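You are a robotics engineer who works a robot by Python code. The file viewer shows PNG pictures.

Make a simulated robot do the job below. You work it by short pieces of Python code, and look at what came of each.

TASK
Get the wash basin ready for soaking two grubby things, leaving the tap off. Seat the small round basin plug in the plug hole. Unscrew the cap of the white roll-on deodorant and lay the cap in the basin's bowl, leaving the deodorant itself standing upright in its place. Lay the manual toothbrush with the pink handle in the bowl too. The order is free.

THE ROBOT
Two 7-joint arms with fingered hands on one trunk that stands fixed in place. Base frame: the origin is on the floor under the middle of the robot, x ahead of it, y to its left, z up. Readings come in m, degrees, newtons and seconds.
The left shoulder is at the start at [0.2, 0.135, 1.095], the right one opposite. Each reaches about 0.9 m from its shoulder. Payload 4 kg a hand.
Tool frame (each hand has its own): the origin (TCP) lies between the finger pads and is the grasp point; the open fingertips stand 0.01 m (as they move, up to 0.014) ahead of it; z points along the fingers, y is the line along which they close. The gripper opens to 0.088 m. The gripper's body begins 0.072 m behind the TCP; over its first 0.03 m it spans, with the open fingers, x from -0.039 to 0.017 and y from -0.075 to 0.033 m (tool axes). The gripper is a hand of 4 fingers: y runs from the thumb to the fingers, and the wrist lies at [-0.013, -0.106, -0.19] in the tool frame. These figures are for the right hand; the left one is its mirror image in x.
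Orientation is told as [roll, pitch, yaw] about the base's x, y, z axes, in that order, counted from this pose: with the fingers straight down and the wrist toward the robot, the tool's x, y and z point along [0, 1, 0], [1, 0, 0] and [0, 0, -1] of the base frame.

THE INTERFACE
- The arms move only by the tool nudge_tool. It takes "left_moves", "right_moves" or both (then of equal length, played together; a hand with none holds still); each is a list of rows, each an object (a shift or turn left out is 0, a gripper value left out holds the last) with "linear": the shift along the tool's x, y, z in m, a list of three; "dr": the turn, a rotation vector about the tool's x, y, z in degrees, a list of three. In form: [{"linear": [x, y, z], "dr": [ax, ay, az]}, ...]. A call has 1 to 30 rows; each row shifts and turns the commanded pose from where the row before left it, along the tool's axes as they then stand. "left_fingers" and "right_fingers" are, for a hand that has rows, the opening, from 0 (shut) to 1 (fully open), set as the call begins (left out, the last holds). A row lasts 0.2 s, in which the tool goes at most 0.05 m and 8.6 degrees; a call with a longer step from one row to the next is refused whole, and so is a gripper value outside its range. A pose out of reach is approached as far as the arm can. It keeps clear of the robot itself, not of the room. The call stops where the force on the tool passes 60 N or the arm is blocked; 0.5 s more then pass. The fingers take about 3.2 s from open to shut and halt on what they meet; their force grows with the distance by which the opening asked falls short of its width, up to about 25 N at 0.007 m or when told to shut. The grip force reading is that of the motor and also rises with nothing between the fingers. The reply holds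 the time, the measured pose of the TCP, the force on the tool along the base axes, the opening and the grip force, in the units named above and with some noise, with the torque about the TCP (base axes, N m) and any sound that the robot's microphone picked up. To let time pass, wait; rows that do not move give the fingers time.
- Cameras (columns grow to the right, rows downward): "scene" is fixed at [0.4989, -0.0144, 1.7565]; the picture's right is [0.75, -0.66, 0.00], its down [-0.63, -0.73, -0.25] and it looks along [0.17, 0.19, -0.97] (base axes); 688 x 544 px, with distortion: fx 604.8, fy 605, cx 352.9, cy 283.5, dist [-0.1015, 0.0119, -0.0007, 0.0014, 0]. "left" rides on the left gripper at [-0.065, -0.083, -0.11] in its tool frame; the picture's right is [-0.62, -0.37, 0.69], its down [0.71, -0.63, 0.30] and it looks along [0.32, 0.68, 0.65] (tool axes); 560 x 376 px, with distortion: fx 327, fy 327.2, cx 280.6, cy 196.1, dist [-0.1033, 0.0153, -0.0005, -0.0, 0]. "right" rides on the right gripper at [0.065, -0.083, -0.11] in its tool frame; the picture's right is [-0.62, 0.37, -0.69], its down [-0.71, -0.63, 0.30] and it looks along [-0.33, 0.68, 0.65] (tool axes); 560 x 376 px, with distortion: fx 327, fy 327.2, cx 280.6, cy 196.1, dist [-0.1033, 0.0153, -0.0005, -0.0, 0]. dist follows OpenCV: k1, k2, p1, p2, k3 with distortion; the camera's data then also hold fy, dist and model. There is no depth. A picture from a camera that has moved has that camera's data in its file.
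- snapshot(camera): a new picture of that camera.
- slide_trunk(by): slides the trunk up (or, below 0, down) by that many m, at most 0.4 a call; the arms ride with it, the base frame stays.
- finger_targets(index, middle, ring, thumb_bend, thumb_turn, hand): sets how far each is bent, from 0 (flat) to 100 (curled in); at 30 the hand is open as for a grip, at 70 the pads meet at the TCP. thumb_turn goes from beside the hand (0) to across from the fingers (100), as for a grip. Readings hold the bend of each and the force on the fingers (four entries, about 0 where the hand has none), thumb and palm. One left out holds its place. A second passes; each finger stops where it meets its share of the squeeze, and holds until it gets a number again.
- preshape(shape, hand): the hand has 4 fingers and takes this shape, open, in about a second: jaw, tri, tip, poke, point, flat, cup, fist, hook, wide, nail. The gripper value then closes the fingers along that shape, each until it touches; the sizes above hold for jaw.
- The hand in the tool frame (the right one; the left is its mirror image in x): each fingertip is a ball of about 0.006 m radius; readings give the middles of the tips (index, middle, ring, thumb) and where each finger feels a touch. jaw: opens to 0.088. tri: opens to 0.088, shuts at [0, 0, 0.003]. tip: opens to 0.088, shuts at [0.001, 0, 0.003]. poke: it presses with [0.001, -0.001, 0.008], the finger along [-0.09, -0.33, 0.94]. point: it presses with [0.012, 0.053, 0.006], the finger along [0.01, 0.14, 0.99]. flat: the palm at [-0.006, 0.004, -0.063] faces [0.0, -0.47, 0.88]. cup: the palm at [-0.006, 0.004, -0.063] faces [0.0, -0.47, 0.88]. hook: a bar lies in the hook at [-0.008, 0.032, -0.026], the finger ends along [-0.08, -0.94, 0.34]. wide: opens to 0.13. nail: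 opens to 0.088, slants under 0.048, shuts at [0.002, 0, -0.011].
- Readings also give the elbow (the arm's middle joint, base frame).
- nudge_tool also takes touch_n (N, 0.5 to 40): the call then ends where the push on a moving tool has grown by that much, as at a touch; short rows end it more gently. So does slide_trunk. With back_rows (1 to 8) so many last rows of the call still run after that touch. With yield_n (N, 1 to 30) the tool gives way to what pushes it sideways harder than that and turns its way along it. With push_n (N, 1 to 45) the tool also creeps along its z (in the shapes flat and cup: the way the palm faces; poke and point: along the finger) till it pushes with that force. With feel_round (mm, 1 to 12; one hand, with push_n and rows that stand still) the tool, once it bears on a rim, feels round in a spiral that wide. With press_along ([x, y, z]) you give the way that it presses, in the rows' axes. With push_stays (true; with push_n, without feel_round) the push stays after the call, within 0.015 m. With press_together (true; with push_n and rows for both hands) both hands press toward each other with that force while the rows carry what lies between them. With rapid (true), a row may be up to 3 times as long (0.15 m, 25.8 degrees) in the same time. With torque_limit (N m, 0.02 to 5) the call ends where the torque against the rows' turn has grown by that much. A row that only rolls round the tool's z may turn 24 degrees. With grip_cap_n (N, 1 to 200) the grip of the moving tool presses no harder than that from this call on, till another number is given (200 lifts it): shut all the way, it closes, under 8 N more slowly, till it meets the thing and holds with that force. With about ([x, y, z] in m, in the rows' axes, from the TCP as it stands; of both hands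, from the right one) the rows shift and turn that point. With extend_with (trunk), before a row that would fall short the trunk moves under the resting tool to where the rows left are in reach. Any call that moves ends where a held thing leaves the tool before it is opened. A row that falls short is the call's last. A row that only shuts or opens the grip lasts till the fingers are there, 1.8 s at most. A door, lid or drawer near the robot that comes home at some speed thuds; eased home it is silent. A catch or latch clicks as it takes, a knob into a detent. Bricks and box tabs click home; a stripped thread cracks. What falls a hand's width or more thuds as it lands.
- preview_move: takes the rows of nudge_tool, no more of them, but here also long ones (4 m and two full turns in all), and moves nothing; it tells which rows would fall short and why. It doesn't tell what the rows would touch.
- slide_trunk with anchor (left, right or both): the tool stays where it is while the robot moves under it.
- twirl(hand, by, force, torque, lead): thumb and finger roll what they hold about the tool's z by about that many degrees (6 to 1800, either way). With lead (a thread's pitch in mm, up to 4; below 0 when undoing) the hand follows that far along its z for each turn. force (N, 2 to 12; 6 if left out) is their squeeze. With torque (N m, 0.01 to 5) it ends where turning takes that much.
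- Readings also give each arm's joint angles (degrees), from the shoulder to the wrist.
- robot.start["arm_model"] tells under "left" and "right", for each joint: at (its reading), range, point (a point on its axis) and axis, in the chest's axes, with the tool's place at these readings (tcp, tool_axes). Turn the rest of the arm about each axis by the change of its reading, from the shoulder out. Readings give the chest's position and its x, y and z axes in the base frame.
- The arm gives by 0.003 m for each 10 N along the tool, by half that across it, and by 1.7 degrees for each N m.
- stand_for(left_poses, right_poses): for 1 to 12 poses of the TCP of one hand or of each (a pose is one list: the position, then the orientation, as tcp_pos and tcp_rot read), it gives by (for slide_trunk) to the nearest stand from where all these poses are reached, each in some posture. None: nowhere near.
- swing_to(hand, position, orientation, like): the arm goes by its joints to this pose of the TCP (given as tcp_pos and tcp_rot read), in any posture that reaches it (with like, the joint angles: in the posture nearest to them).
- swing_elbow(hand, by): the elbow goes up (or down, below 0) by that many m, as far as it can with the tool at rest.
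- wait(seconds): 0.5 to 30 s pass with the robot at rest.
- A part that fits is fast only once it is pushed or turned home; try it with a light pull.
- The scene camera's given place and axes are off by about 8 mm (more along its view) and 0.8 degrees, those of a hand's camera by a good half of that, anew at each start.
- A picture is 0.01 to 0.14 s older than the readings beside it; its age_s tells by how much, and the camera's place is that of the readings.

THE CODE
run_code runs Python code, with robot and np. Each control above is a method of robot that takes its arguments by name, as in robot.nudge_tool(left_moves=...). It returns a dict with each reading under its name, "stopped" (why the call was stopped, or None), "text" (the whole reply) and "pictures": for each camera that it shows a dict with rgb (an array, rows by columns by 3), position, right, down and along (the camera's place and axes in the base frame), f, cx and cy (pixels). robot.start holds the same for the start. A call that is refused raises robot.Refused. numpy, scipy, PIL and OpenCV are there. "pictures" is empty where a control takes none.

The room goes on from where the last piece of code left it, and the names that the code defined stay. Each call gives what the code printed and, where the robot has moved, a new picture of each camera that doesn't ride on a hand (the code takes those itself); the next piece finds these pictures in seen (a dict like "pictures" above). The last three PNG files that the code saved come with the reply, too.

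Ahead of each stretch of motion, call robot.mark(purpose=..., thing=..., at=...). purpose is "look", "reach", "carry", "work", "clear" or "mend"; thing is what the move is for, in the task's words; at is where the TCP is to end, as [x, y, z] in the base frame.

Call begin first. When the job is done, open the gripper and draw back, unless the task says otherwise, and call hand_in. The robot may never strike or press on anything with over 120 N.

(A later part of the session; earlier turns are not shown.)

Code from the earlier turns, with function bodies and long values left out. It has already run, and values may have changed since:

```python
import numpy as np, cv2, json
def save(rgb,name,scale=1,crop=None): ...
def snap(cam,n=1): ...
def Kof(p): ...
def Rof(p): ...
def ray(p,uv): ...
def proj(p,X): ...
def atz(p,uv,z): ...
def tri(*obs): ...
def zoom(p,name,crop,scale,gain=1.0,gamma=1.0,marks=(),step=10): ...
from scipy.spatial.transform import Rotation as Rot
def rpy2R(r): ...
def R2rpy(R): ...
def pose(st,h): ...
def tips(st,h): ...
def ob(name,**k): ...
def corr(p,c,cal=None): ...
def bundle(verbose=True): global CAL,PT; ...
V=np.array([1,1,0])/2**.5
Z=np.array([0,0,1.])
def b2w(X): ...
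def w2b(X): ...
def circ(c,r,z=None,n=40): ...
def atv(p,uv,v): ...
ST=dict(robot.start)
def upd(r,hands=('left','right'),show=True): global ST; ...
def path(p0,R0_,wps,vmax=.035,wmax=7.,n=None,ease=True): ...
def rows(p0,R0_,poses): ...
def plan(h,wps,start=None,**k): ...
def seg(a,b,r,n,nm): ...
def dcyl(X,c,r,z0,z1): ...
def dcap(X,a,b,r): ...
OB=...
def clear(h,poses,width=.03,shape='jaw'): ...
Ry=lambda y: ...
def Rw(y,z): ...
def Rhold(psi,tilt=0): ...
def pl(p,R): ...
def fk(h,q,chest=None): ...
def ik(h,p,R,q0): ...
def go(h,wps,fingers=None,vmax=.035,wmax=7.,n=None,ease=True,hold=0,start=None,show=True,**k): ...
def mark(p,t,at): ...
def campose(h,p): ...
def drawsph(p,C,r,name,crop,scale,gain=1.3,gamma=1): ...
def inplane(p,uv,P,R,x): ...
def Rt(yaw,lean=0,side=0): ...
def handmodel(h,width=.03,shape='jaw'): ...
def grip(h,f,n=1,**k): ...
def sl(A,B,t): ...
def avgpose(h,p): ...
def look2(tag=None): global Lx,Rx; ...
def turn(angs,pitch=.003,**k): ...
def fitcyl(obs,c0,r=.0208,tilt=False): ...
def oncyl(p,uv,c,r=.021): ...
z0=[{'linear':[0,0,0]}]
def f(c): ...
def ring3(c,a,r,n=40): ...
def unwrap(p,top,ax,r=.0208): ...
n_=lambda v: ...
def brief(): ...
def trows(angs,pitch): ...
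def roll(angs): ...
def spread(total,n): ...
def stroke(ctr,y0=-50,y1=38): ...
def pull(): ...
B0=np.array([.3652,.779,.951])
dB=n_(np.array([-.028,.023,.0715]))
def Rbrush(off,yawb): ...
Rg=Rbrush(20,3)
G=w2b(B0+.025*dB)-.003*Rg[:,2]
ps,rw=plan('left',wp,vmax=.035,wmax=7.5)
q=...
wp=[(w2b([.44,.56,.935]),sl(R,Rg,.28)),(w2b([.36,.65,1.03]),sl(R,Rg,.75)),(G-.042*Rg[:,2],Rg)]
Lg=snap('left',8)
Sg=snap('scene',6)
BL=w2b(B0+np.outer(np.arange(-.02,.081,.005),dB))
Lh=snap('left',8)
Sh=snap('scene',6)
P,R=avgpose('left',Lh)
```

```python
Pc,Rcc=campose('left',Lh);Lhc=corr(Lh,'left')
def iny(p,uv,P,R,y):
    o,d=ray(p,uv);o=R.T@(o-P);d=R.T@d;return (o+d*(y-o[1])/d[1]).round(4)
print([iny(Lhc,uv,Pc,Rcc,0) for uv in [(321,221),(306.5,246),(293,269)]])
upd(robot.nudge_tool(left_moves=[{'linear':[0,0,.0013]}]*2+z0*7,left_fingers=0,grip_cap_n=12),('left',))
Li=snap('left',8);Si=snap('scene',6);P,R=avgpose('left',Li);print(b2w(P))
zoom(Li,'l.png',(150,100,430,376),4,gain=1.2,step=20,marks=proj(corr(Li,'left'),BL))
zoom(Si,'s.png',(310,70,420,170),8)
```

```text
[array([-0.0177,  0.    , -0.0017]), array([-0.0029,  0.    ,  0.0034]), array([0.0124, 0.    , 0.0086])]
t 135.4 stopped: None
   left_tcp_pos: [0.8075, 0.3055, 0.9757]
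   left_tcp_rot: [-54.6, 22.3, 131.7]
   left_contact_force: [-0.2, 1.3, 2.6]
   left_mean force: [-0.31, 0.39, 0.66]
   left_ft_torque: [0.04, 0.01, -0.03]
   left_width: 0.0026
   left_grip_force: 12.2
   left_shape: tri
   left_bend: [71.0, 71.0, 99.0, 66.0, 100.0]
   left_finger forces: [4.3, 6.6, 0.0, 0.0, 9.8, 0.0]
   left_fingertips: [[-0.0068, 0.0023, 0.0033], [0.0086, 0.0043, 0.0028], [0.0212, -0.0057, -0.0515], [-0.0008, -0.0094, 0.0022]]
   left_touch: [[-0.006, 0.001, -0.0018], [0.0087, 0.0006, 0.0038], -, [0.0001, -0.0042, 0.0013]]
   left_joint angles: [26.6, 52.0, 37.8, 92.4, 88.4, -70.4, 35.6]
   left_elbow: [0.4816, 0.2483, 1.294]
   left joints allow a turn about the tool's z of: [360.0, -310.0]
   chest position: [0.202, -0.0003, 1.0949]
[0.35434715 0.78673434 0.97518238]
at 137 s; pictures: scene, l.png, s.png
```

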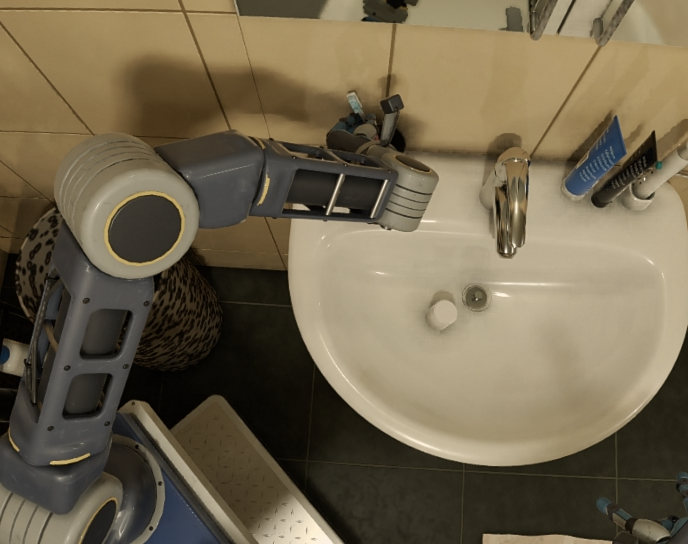

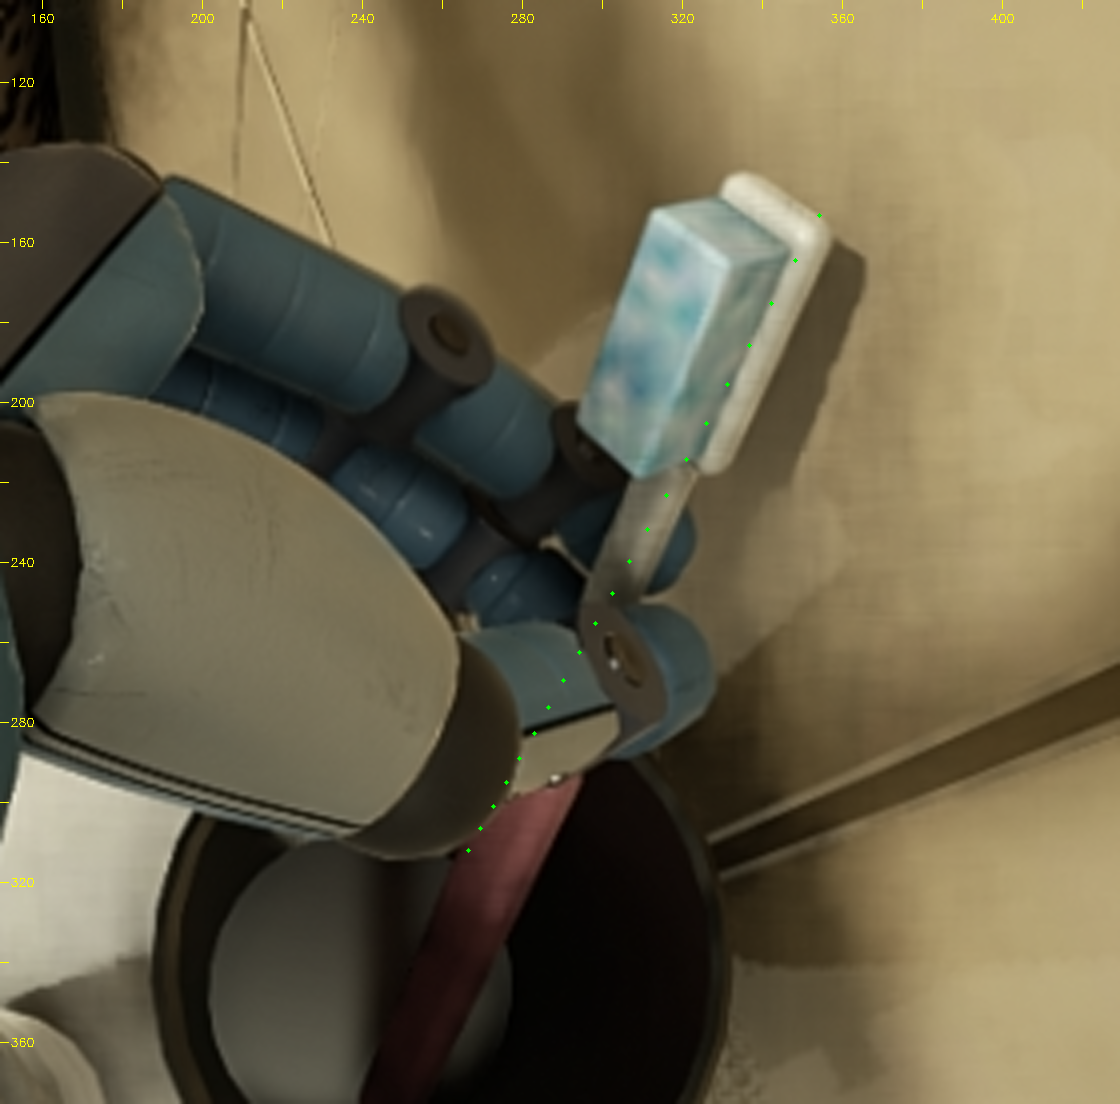

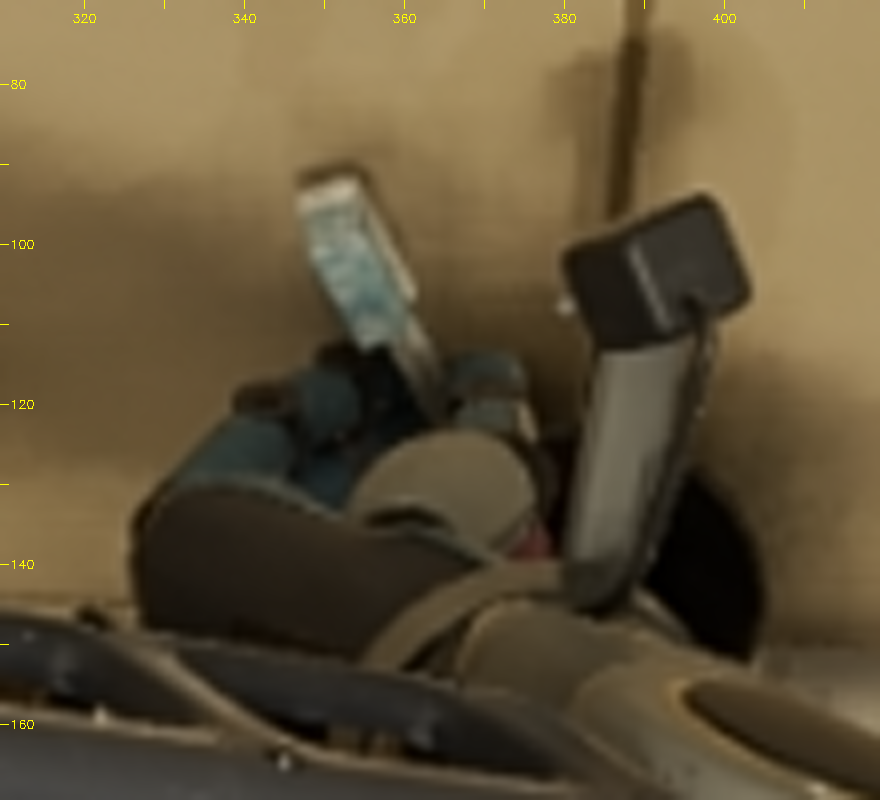

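```python
Lic,Sic=corr(Li,'left'),corr(Si,'scene');Pc,Rcc=campose('left',Li)
def plane(p,a,b):
    o,d1=ray(p,a);_,d2=ray(p,b);n=n_(np.cross(d1,d2));return n,n@o
n1,c1=plane(Lic,(344,151),(250,372));n2,c2=plane(Sic,(350.5,92),(373.5,138))
dd=n_(np.cross(n1,n2));dd*=np.sign(dd[2]);X=np.linalg.solve(np.array([n1,n2,Z]),[c1,c2,.974])
print('axis',b2w(X).round(4),b2w(dd).round(3),'tool',(Rcc.T@(X-Pc)).round(4),(Rcc.T@-dd).round(3),'end',b2w(X-.128*dd).round(4))
print([iny(Lic,uv,Pc,Rcc,-.002) for uv in [(344,151),(308,235),(285,297),(250,372)]])
print('cup',[b2w(atz(Lic,uv,.95)).round(3) for uv in [(188,340),(332,355),(310,290)]], 'bottom',b2w(atz(Lic,(240,350),.857)).round(4))
print('before',b2w(atz(Lhc,(242,347),.857)).round(4))
```

```text
axis [0.3572 0.7865 0.974 ] [-0.337  0.146  0.93 ] tool [ 0.0014 -0.0029  0.0013] [0.881 0.032 0.472] end [0.4002 0.7678 0.8549]
[array([-0.0483, -0.002 , -0.0227]), array([-0.01  , -0.002 , -0.0041]), array([ 0.0306, -0.002 ,  0.0185]), array([ 0.112 , -0.002 ,  0.0574])]
cup [array([0.374, 0.731, 0.95 ]), array([0.403, 0.792, 0.95 ]), array([0.371, 0.794, 0.95 ])] bottom [0.3853 0.764  0.857 ]
before [0.3848 0.7646 0.857 ]
at 137 s; pictures: none, as the robot has not moved
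```

```python
hT=n_(np.array([.89,.02,.455]));g0=np.array([0,-.002,.001]);endT=g0+.128*hT
P,R=avgpose('left',Li);h0=R@hT
h1=-w2b(n_(np.array([-.22,.10,.97])));R1_=Rot.align_vectors([h1],[h0])[0].as_matrix()@R
wp=[(w2b([.393,.762,.887])-R1_@endT,R1_),(w2b([.385,.761,.956])-R1_@endT,R1_),(w2b([.380,.745,1.015])-R1_@endT,R1_)]
ps,rw=plan('left',wp,start=(P,R),vmax=.016,wmax=4)
print(len(ps),clear('left',ps,.004,'tri'));print([b2w(p+Q@endT).round(3).tolist() for p,Q in ps])
mark('carry','toothbrush with the pink handle',wp[-1][0])
upd(robot.nudge_tool(left_moves=rw),('left',))
Lj=snap('left',8);Sj=snap('scene',6)
zoom(Lj,'l.png',(0,0,560,376),2.5,gain=1.2,step=20)
zoom(Sj,'s.png',(290,0,450,240),5)
```

```text
13 {'wall': (0.005, 'fing', 0), 'deo': (0.023, 'palm', 0), 'cup': (0.007, 'curl', 0), 'brush': (-0.011, 'fing', 1), 'tap': (0.133, 'wrist', 2), 'basin': (0.103, 'curl', 0)}
[[0.4, 0.766, 0.86], [0.398, 0.764, 0.866], [0.394, 0.763, 0.877], [0.393, 0.762, 0.892], [0.392, 0.762, 0.908], [0.39, 0.761, 0.923], [0.387, 0.761, 0.939], [0.385, 0.761, 0.955], [0.384, 0.759, 0.97], [0.382, 0.756, 0.985], [0.381, 0.751, 1.0], [0.38, 0.747, 1.01], [0.38, 0.745, 1.015]]
t 140.5 stopped: None
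   left_tcp_pos: [0.7844, 0.2871, 1.1397]
   left_tcp_rot: [-57.7, 14.8, 131.0]
   left_contact_force: [0.2, 1.6, -0.5]
   left_ft_torque: [0.02, 0.02, -0.01]
   left_width: 0.0018
   left_grip_force: 12.1
   left_shape: tri
   left_bend: [71.0, 69.0, 100.0, 66.0, 100.0]
   left_finger forces: [3.2, 6.9, 0.0, 0.1, 10.0, 0.1]
   left_fingertips: [[-0.0068, 0.0023, 0.0033], [0.0063, 0.0058, 0.0049], [0.0211, -0.0039, -0.0553], [0.0013, -0.0081, 0.0024]]
   left_touch: [[-0.0056, 0.0027, -0.0019], [0.0053, 0.0016, 0.0045], -, [0.0012, -0.004, 0.0007]]
   left_joint angles: [25.8, 36.3, 41.4, 90.5, 98.2, -81.2, 19.1]
   left_elbow: [0.4234, 0.2151, 1.3736]
   left joints allow a turn about the tool's z of: [360.0, -200.0]
   chest position: [0.2021, -0.0004, 1.0957]
at 143 s; pictures: scene, l.png, s.png
```

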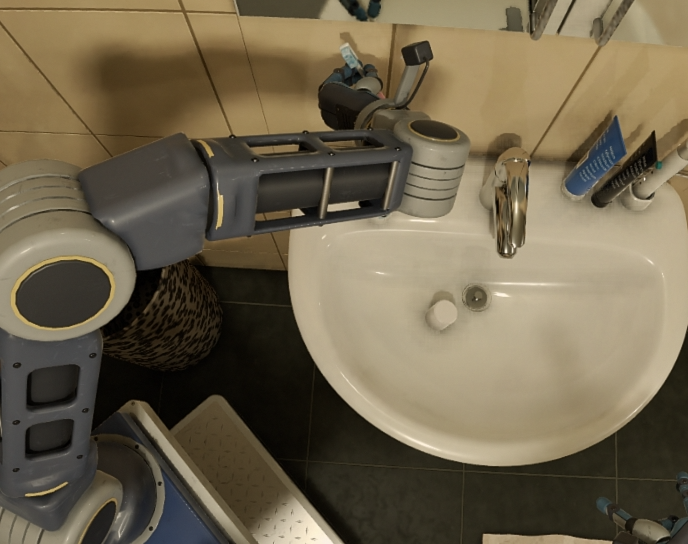

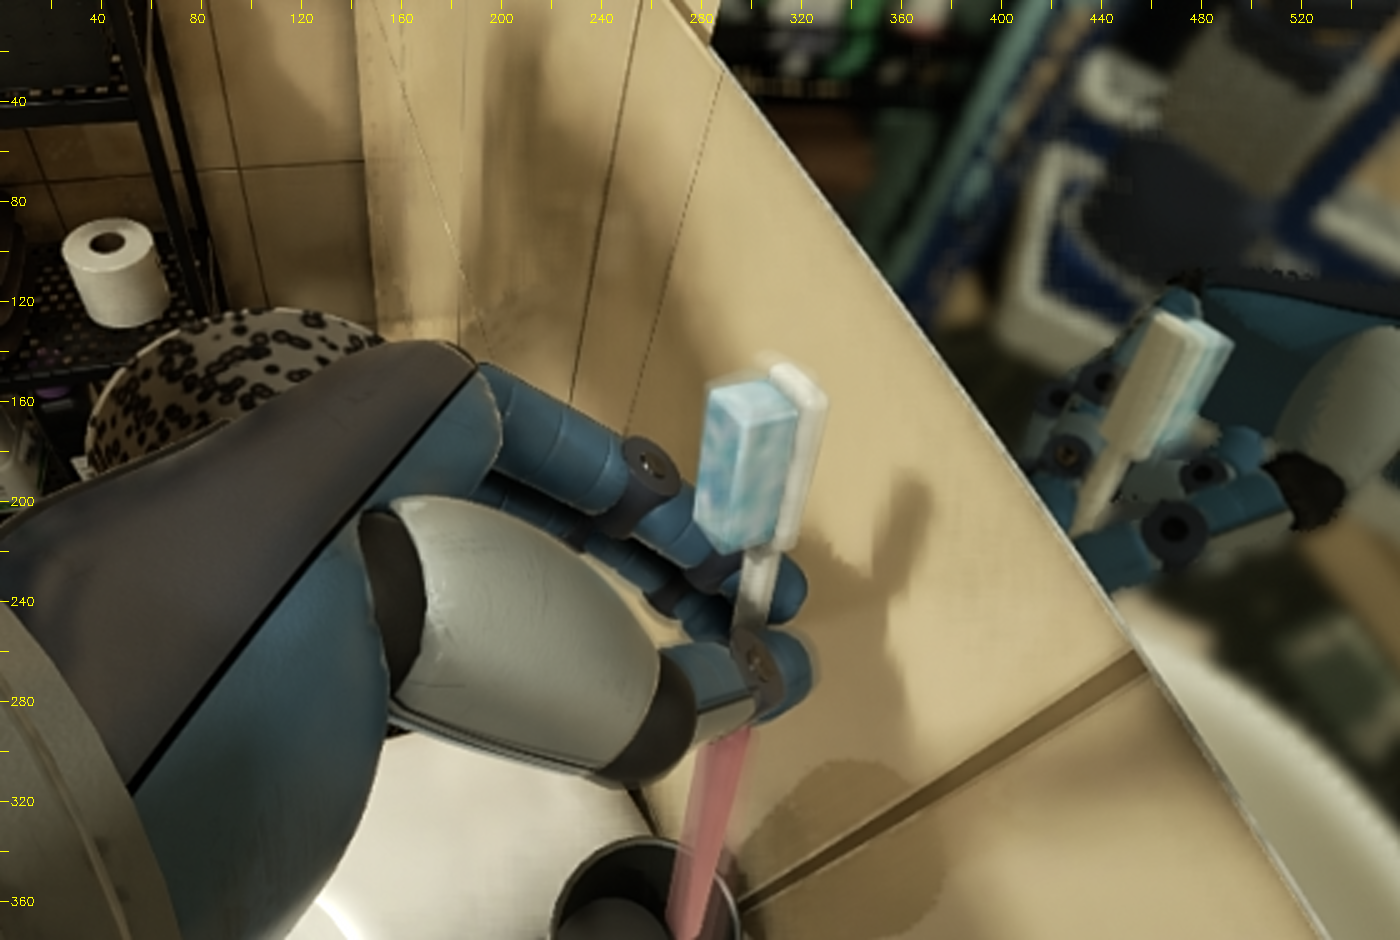

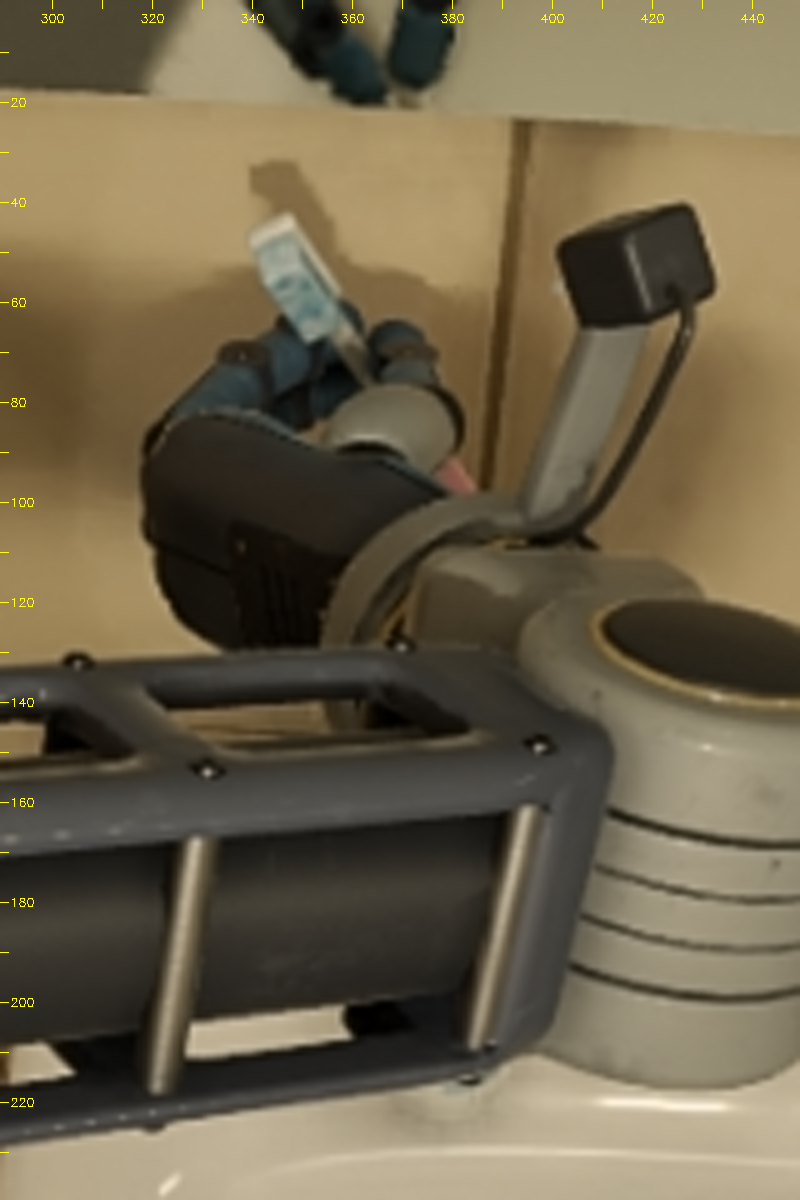

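```python
Lj=snap('left',1);Ljc=corr(Lj,'left');Pc,Rcc=campose('left',Lj)
zoom(Lj,'l.png',(200,120,400,376),4,gain=1.2,step=10)
print([iny(Ljc,uv,Pc,Rcc,-.002) for uv in [(318,151),(303,235),(290,293),(274,374)]])
def Rlay(yaw,tilt,lean):
    R=Ry(yaw);return Rot.from_rotvec(R[:,0]*np.radians(lean)).as_matrix()@R@Rot.from_rotvec([0,np.radians(tilt),0]).as_matrix()
OB['cap']=lambda X:dcyl(X,(.508,.553),.025,.72,.77)
for tilt in (20,30,40):
  for lean in (10,20):
    Q=Rlay(48,tilt,lean);T=w2b([.58,.497,.735]);c=clear('left',[(T,Q)],.004,'tri');q,e=ik('left',T,Q,np.array([10,65,28,95,60,-34,-30.]))
    nm,C,r=handmodel('left',.004,'tri');X=b2w(T+C@Q.T);d=OB['basin'](X)-r
    print(tilt,lean,b2w(Q[:,2]).round(2),{k:c[k][:2] for k in('tap','cap')},{n:round(min(d[i] for i in range(len(nm)) if nm[i]==n),3) for n in('cam','wrist','flange','curl')},q.round(0),round(e,1))
```

```text
[array([-0.0431, -0.002 , -0.0323]), array([-0.0092, -0.002 , -0.0066]), array([ 0.027 , -0.002 ,  0.0191]), array([ 0.1177, -0.002 ,  0.0861])]
20 10 [-0.33 -0.18 -0.93] {'tap': (0.109, 'back'), 'cap': (0.026, 'curl')} {'cam': np.float64(0.021), 'wrist': np.float64(0.06), 'flange': np.float64(0.068), 'curl': np.float64(0.038)} [ -9.  87.  45.  54.  99. -80. -80.] 0.0
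20 20 [-0.32 -0.34 -0.88] {'tap': (0.092, 'flange'), 'cap': (0.024, 'curl')} {'cam': np.float64(0.043), 'wrist': np.float64(0.09), 'flange': np.float64(0.088), 'curl': np.float64(0.034)} [ -6.  89.  50.  50. 102. -80. -89.] 0.0
30 10 [-0.49 -0.18 -0.85] {'tap': (0.113, 'back'), 'cap': (0.031, 'curl')} {'cam': np.float64(0.002), 'wrist': np.float64(0.042), 'flange': np.float64(0.056), 'curl': np.float64(0.041)} [-16.  95.  48.  34.  97. -91. -95.] 0.1
30 20 [-0.48 -0.32 -0.81] {'tap': (0.101, 'back'), 'cap': (0.028, 'curl')} {'cam': np.float64(0.021), 'wrist': np.float64(0.07), 'flange': np.float64(0.075), 'curl': np.float64(0.037)} [ -14.   97.   54.   28.  100.  -92. -105.] 0.1
40 10 [-0.63 -0.17 -0.75] {'tap': (0.12, 'back'), 'cap': (0.036, 'curl')} {'cam': np.float64(-0.012), 'wrist': np.float64(0.02), 'flange': np.float64(0.041), 'curl': np.float64(0.041)} [ -24.  102.   52.   13.   91.  -98. -111.] 11.6
40 20 [-0.63 -0.3  -0.72] {'tap': (0.112, 'back'), 'cap': (0.034, 'curl')} {'cam': np.float64(-0.0), 'wrist': np.float64(0.047), 'flange': np.float64(0.059), 'curl': np.float64(0.039)} [ -21.  101.   55.   13.   95.  -97. -117.] 14.4
at 145 s; pictures: l.png
```

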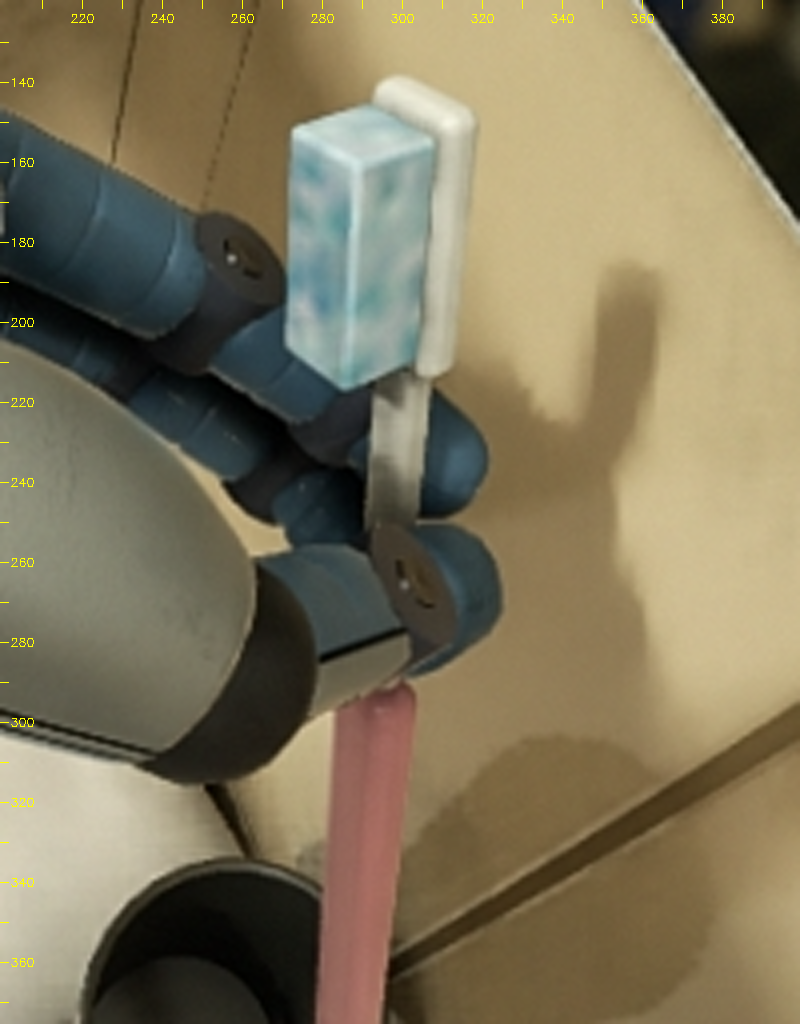

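```python
P,R=pose(ST,'left');Q=Rlay(40,15,10)
wp=[(w2b([.375,.62,1.14]),sl(R,Q,.15)),(w2b([.44,.50,1.04]),sl(R,Q,.6)),(w2b([.555,.485,.875]),Q)]
mark('carry','toothbrush with the pink handle',w2b([.58,.497,.74]))
go('left',wp,vmax=.04,wmax=7.5,grip_cap_n=7)
Lk=snap('left',1);Sk=snap('scene',1)
zoom(Lk,'l.png',(0,0,560,376),2.5,gain=1.1,step=20)
zoom(Sk,'s.png',(340,240,600,470),4)
```

```text
t 149.2 stopped: None
   left_tcp_pos: [0.7359, -0.0484, 0.8727]
   left_tcp_rot: [15.2, 9.8, 39.9]
   left_contact_force: [-0.2, 0.5, 1.2]
   left_ft_torque: [0.04, -0.03, 0.0]
   left_width: 0.0027
   left_grip_force: 6.4
   left_shape: tri
   left_bend: [71.0, 71.0, 100.0, 66.0, 100.0]
   left_finger forces: [1.3, 4.8, 0.1, 0.0, 6.0, 0.0]
   left_fingertips: [[-0.0081, 0.0025, 0.0025], [0.0071, 0.0036, 0.0029], [0.0211, -0.0039, -0.0553], [-0.0012, -0.009, 0.0024]]
   left_touch: [[-0.0072, 0.0046, -0.0047], [0.0053, -0.0002, 0.0038], -, [0.0009, -0.0052, 0.0013]]
   left_joint angles: [1.5, 66.6, 51.4, 81.0, 99.2, -79.9, -75.7]
   left_elbow: [0.5394, 0.1151, 1.2166]
   left joints allow a turn about the tool's z of: [90.0, -60.0]
   chest position: [0.2023, -0.0002, 1.0974]
uvz [0.5546 0.4861 0.8727]
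at 150 s; pictures: scene, l.png, s.png
```

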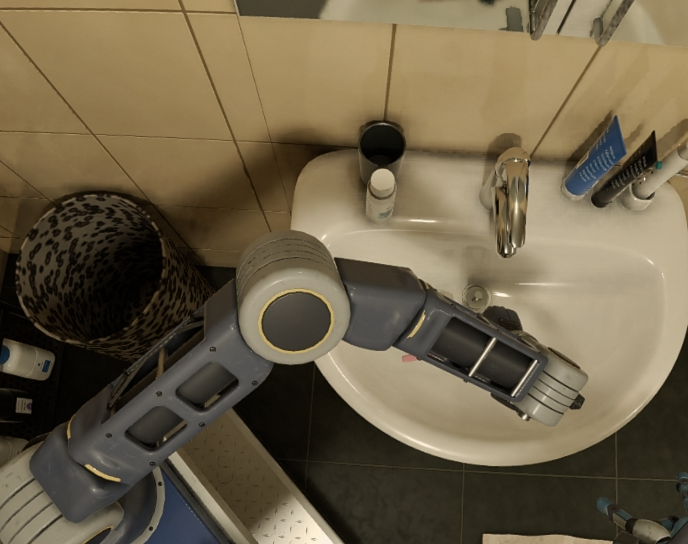

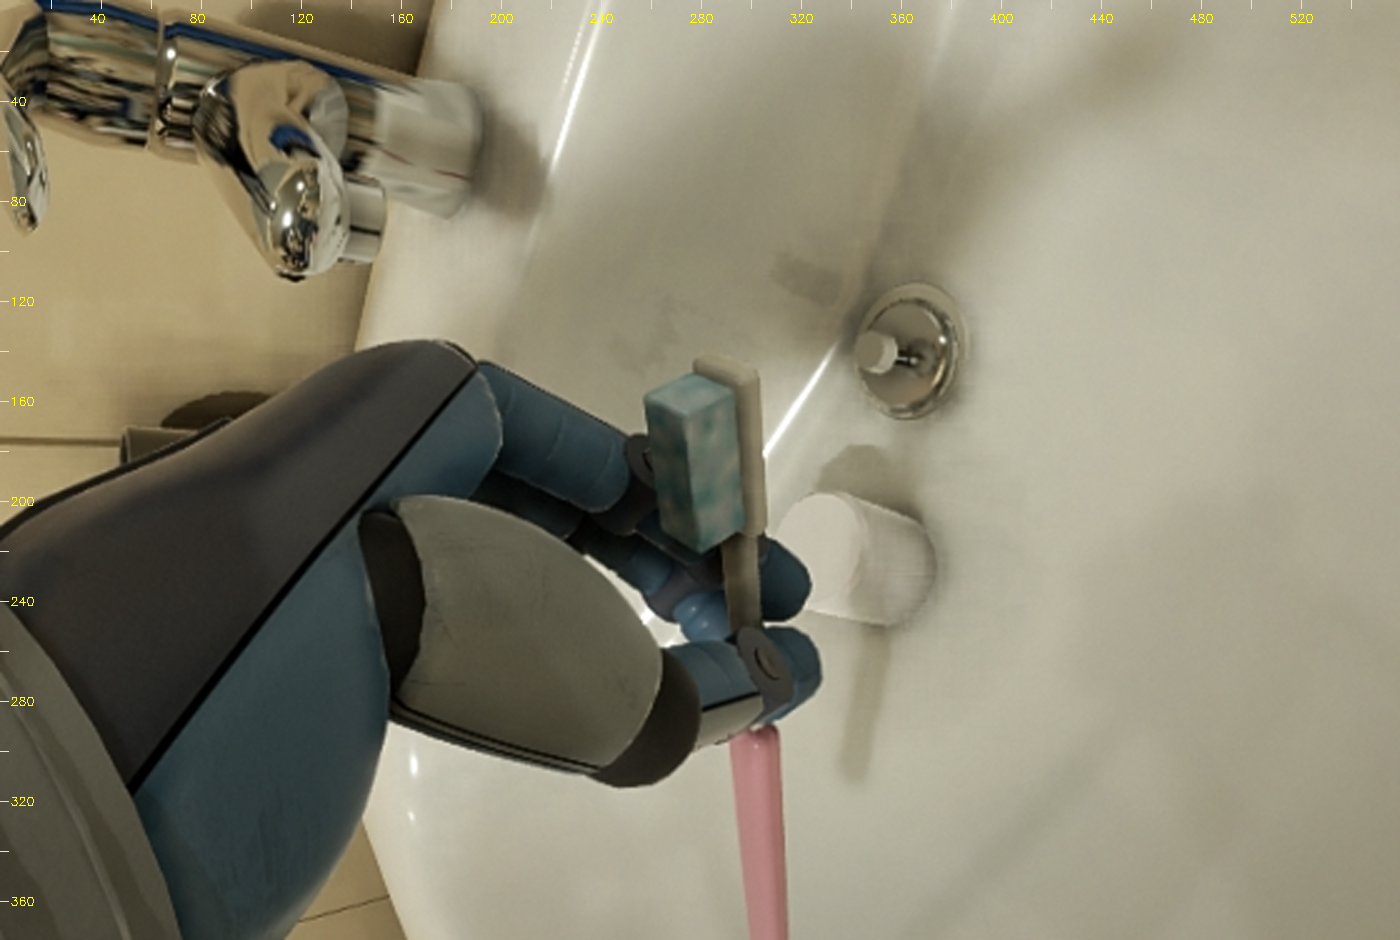

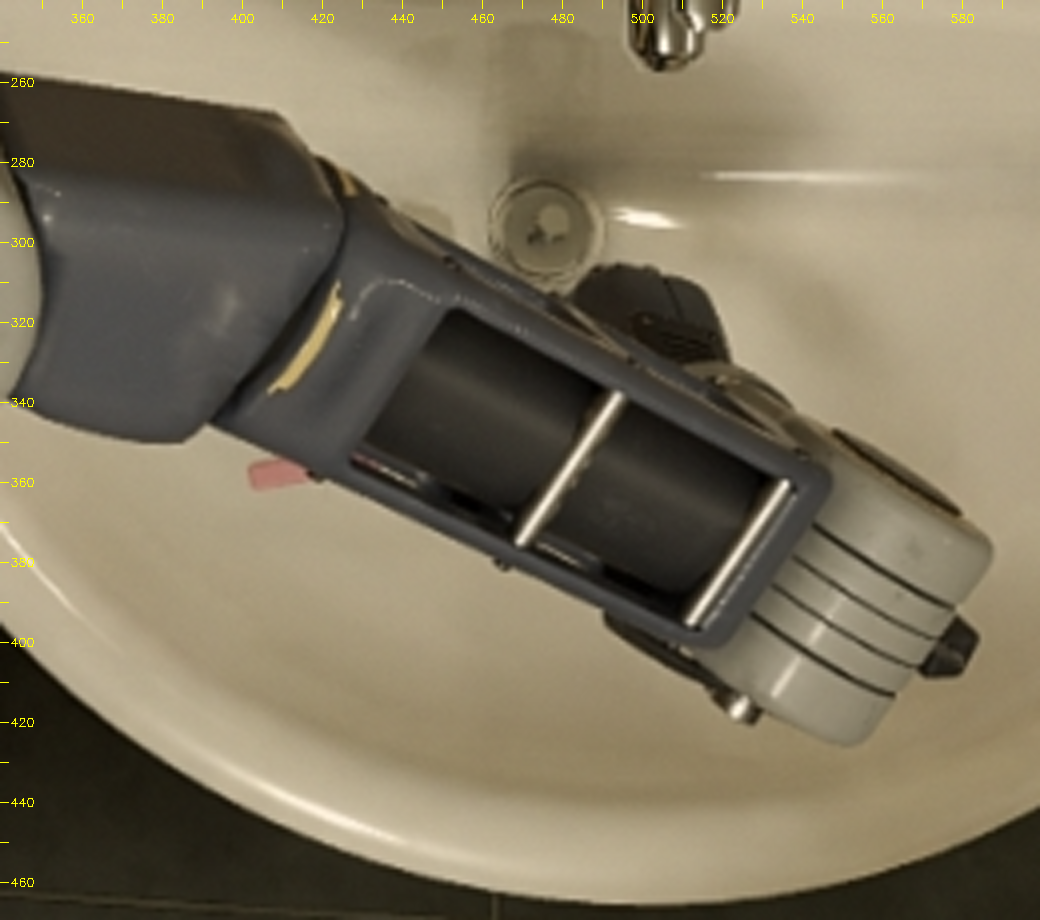

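```python
P,R=pose(ST,'left');Q=Rlay(40,15,14)
o,d=ray(corr(Sk,'scene'),(401,358));t=np.linspace(.85,1.15,600);X=o+np.outer(t,d);i=np.abs(np.linalg.norm(X-P,axis=1)-.128)+10*(X[:,2]>P[2]-.02);print('end',b2w(X[i.argmin()]))
T1=w2b([.58,.508,.805]);T2=w2b([.594,.512,.755]);T3=w2b([.595,.512,.727])
ps1=path(P,R,[(T1,Q)],n=4,ease=False)
ps2=path(T1,Q,[(T2,Q)],n=10,ease=False)+path(T2,Q,[(T3,Q)],n=12,ease=False)
nm,C,r=handmodel('left',.03,'tri');X=b2w(T3+C@Q.T);dd=OB['basin'](X)-r;cl={n:round(min(dd[i] for i in range(len(nm)) if nm[i]==n),3) for n in('cam','wrist','flange','curl')};print(cl,clear('left',ps1+ps2,.03,'tri'))
pv=robot.preview_move(left_moves=rows(P,R,ps1+ps2))['text'];print(pv)
if pv.startswith('every') and cl['cam']>.02:
    upd(robot.nudge_tool(left_moves=rows(P,R,ps1)),show=False)
    upd(robot.nudge_tool(left_moves=rows(T1,Q,ps2),touch_n=2),('left',))
Lk=snap('left',1);Sk=snap('scene',1);print(b2w(pose(ST,'left')[0]))
zoom(Lk,'l.png',(0,0,560,376),2.5,gain=1.1,step=20)
zoom(Sk,'s.png',(340,240,640,470),4)
```

```text
end [0.43720577 0.46131422 0.82811565]
{'cam': np.float64(0.034), 'wrist': np.float64(0.079), 'flange': np.float64(0.081), 'curl': np.float64(0.029)} {'wall': (0.233, 'fing', 13), 'deo': (0.2, 'curl', 0), 'cup': (0.241, 'palm', 3), 'brush': (0.299, 'palm', 0), 'tap': (0.058, 'back', 3), 'basin': (-0.004, 'fing', 25), 'cap': (0.034, 'curl', 21)}
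every row is in reach
left fingertips at the last pose, as now bent (base frame): [[0.787, -0.062, 0.72], [0.779, -0.05, 0.724], [0.786, -0.046, 0.783], [0.774, -0.064, 0.726]]
t 157.9 stopped: stopped in row 22 (left hand): the force on the tool changed by as much as was asked; the commanded pose now lies on the row's line, as far along as the tool got
   left_tcp_pos: [0.7793, -0.0585, 0.7304]
   left_tcp_rot: [15.1, 13.8, 40.2]
   left_contact_force: [0.2, -0.5, 0.1]
   left_ft_torque: [-0.03, 0.01, 0.01]
   left_width: 0.0001
   left_grip_force: 3.9
   left_shape: tri
   left_bend: [70.0, 72.0, 100.0, 70.0, 100.0]
   left_finger forces: [1.6, 0.0, 0.1, 0.0, 0.0, 0.0]
   left_fingertips: [[-0.0061, -0.0002, 0.0031], [0.007, -0.0007, 0.0028], [0.0206, -0.0048, -0.0532], [-0.0003, -0.0064, 0.0029]]
   left_touch: [[-0.0046, -0.0025, -0.011], -, -, -]
   left_joint angles: [-5.0, 86.7, 47.8, 56.4, 95.3, -73.5, -84.8]
   left_elbow: [0.5595, 0.0765, 1.0925]
   left joints allow a turn about the tool's z of: [70.0, -20.0]
   chest position: [0.2022, -0.0013, 1.0968]
   stopped in row 22 (left hand): the force on the tool changed by as much as was asked; the commanded pose now lies on the row's line, as far along as the tool got
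[0.59241406 0.50968257 0.7304    ]
at 158 s; pictures: scene, l.png, s.png
```

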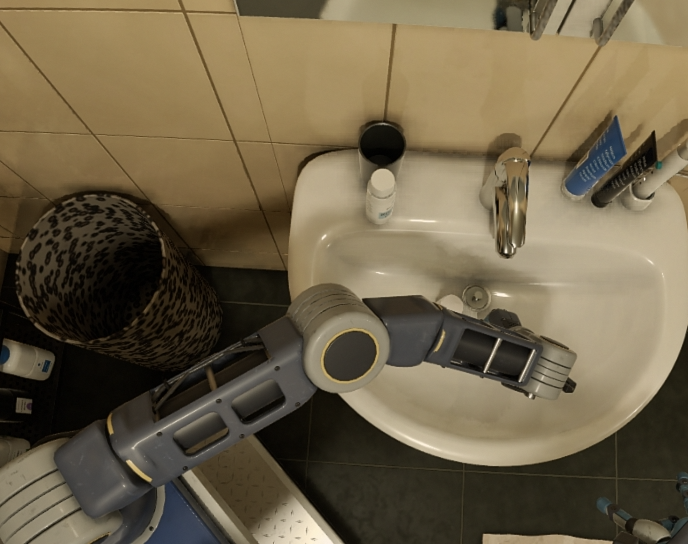

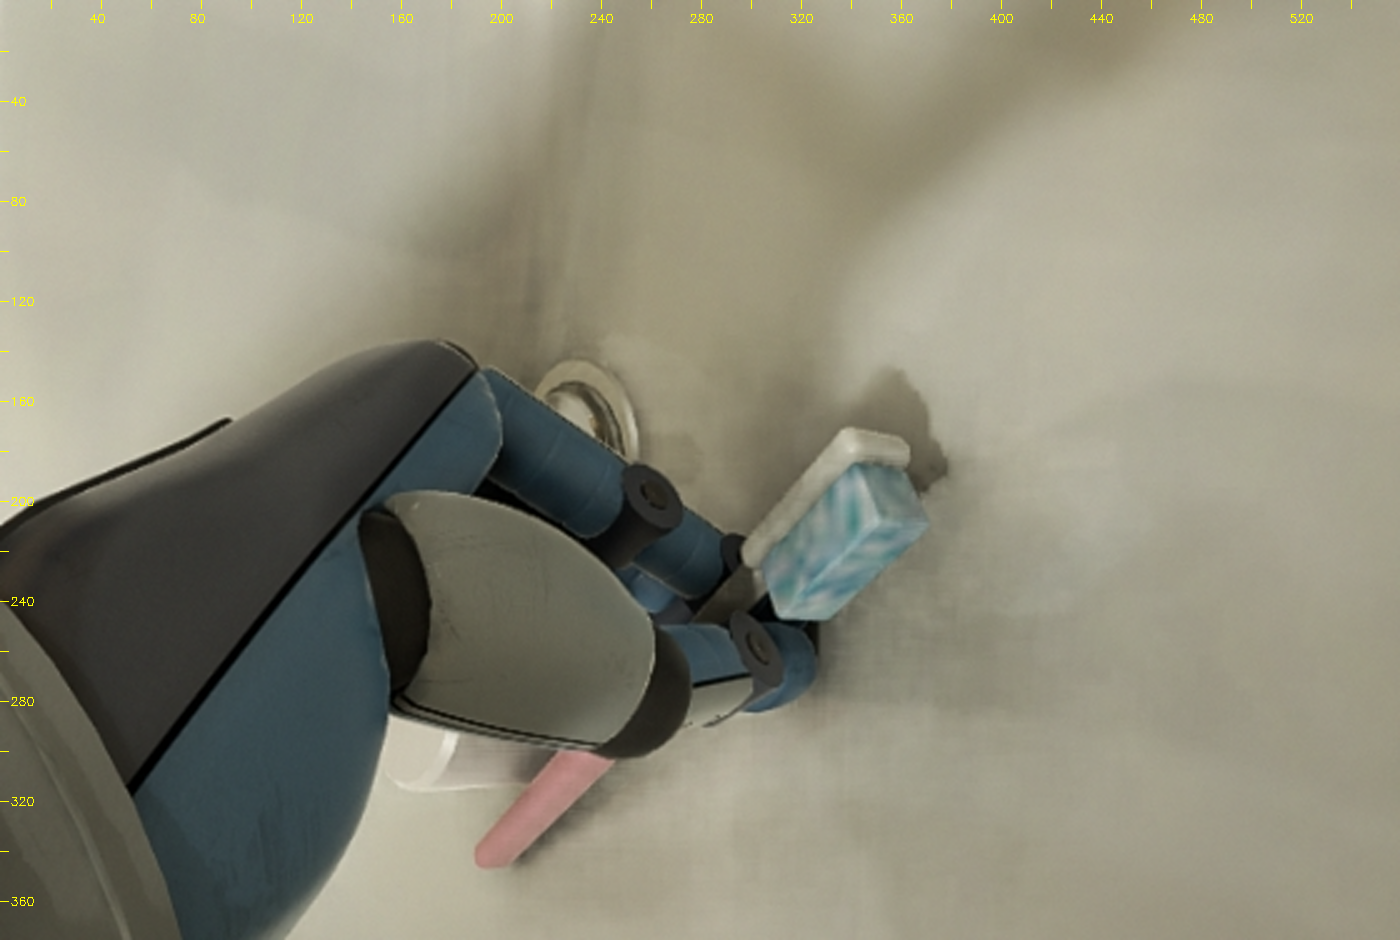

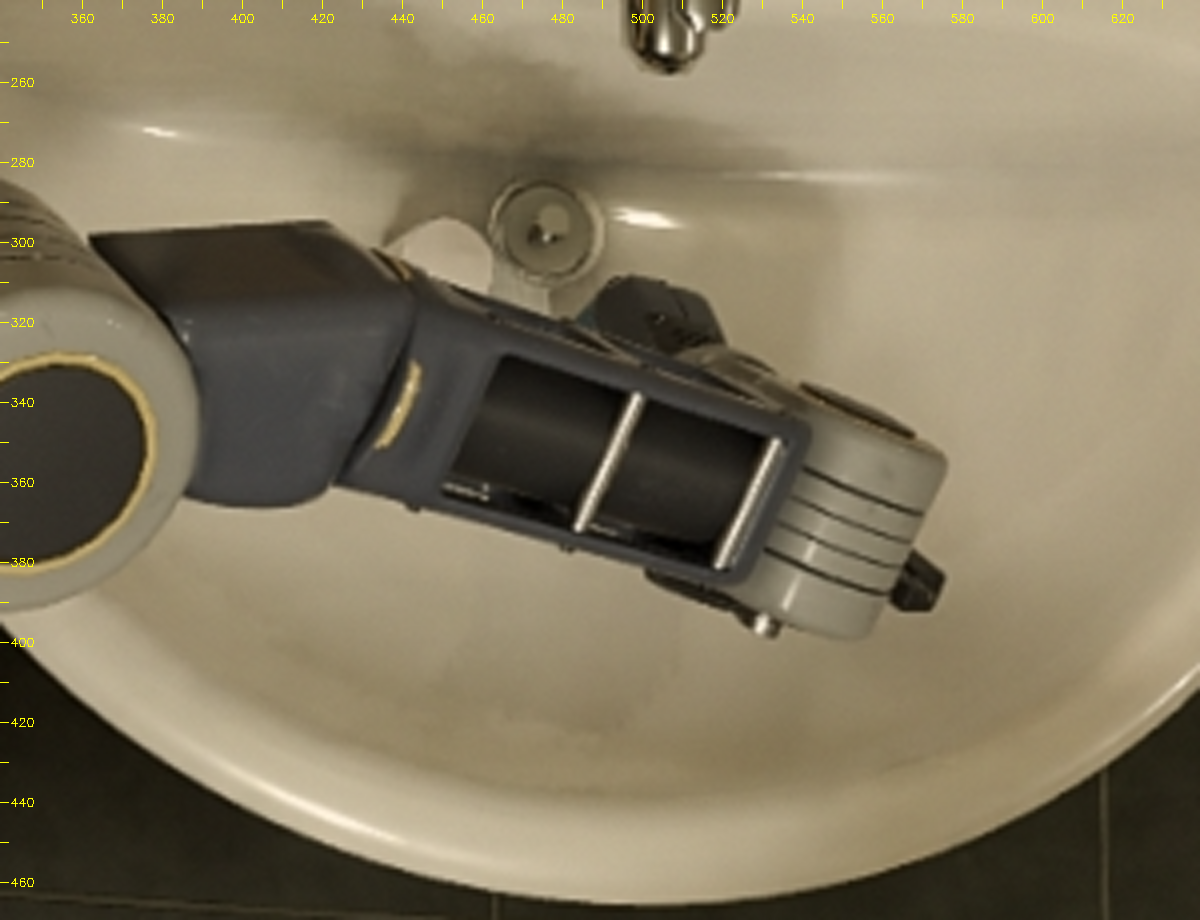

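```python
P,R=pose(ST,'left')
mark('clear','toothbrush with the pink handle',P+[0,0,.006])
up=lambda d:{'linear':(R.T@np.array([0,0,d])).tolist()}
upd(robot.nudge_tool(left_moves=[up(.0008)]*8,left_fingers=.42),('left',))
Lk=snap('left',1)
zoom(Lk,'l.png',(0,0,560,376),2.5,gain=1.1,step=20)
```

```text
t 161.2 stopped: None
   left_tcp_pos: [0.7809, -0.0576, 0.7402]
   left_tcp_rot: [15.0, 13.8, 40.2]
   left_contact_force: [-0.2, 0.8, -0.2]
   left_ft_torque: [-0.01, 0.0, 0.01]
   left_width: 0.0376
   left_grip_force: 0.0
   left_shape: tri
   left_bend: [53.0, 53.0, 95.0, 54.0, 100.0]
   left_finger forces: [0.0, 0.0, 0.0, 0.1, 0.0, 0.1]
   left_fingertips: [[-0.0067, 0.0245, 0.0035], [0.0077, 0.0258, 0.0028], [0.0208, -0.0067, -0.047], [0.0003, -0.0252, 0.0033]]
   left_joint angles: [-4.7, 85.7, 48.0, 57.3, 95.6, -73.9, -84.7]
   left_elbow: [0.5578, 0.0795, 1.0975]
   left joints allow a turn about the tool's z of: [70.0, -20.0]
   chest position: [0.2022, -0.0013, 1.0968]
at 161 s; pictures: scene, l.png
```

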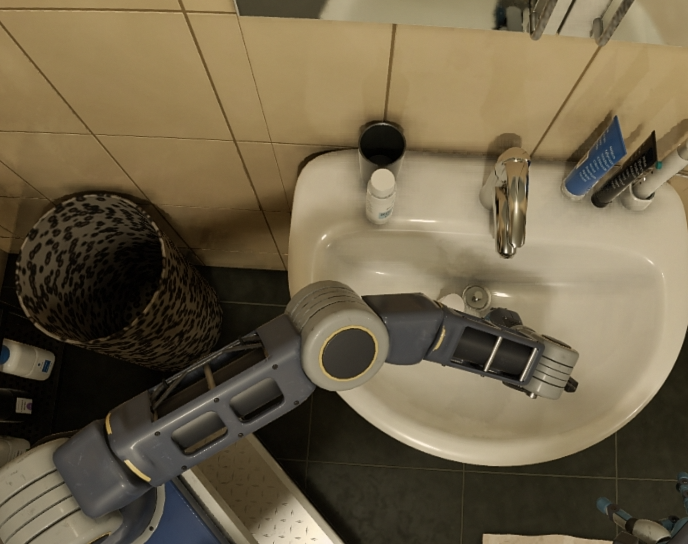

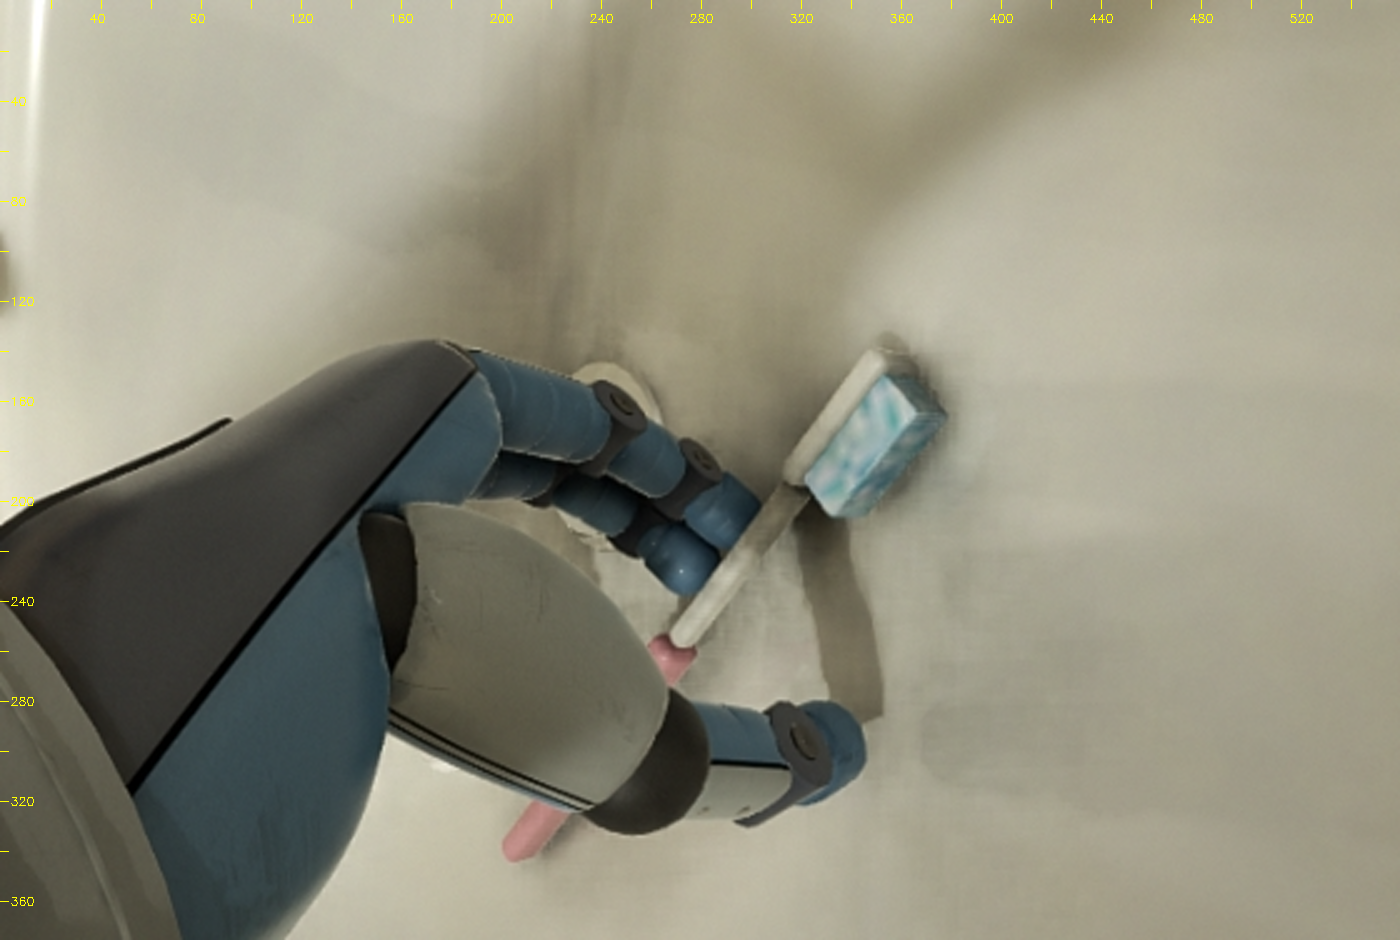

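```python
P,R=pose(ST,'left');Q=Rlay(40,15,8)
T=P-.009*V+[0,0,.001]
mark('clear','toothbrush with the pink handle',T)
go('left',[(T,Q)],n=7,ease=False,fingers=.82,touch_n=3)
Lk=snap('left',1)
zoom(Lk,'l.png',(0,0,560,376),2.5,gain=1.1,step=20)
```

```text
t 163.3 stopped: None
   left_tcp_pos: [0.7741, -0.0644, 0.739]
   left_tcp_rot: [14.9, 8.3, 40.0]
   left_contact_force: [-0.1, 0.0, 0.5]
   left_ft_torque: [0.01, 0.0, -0.02]
   left_width: 0.0726
   left_grip_force: 0.1
   left_shape: tri
   left_bend: [37.0, 38.0, 95.0, 36.0, 98.0]
   left_finger forces: [0.0, 0.1, 0.0, 0.0, 0.1, 0.0]
   left_fingertips: [[-0.0069, 0.042, 0.0024], [0.007, 0.0415, 0.0032], [0.0208, -0.0067, -0.047], [0.0003, -0.0429, 0.0028]]
   left_joint angles: [-6.7, 84.2, 45.3, 61.4, 92.1, -74.2, -77.4]
   left_elbow: [0.5573, 0.0696, 1.1068]
   left joints allow a turn about the tool's z of: [80.0, -30.0]
   chest position: [0.2022, -0.0013, 1.0968]
uvz [0.5929 0.5018 0.739 ]
at 164 s; pictures: scene, l.png
```

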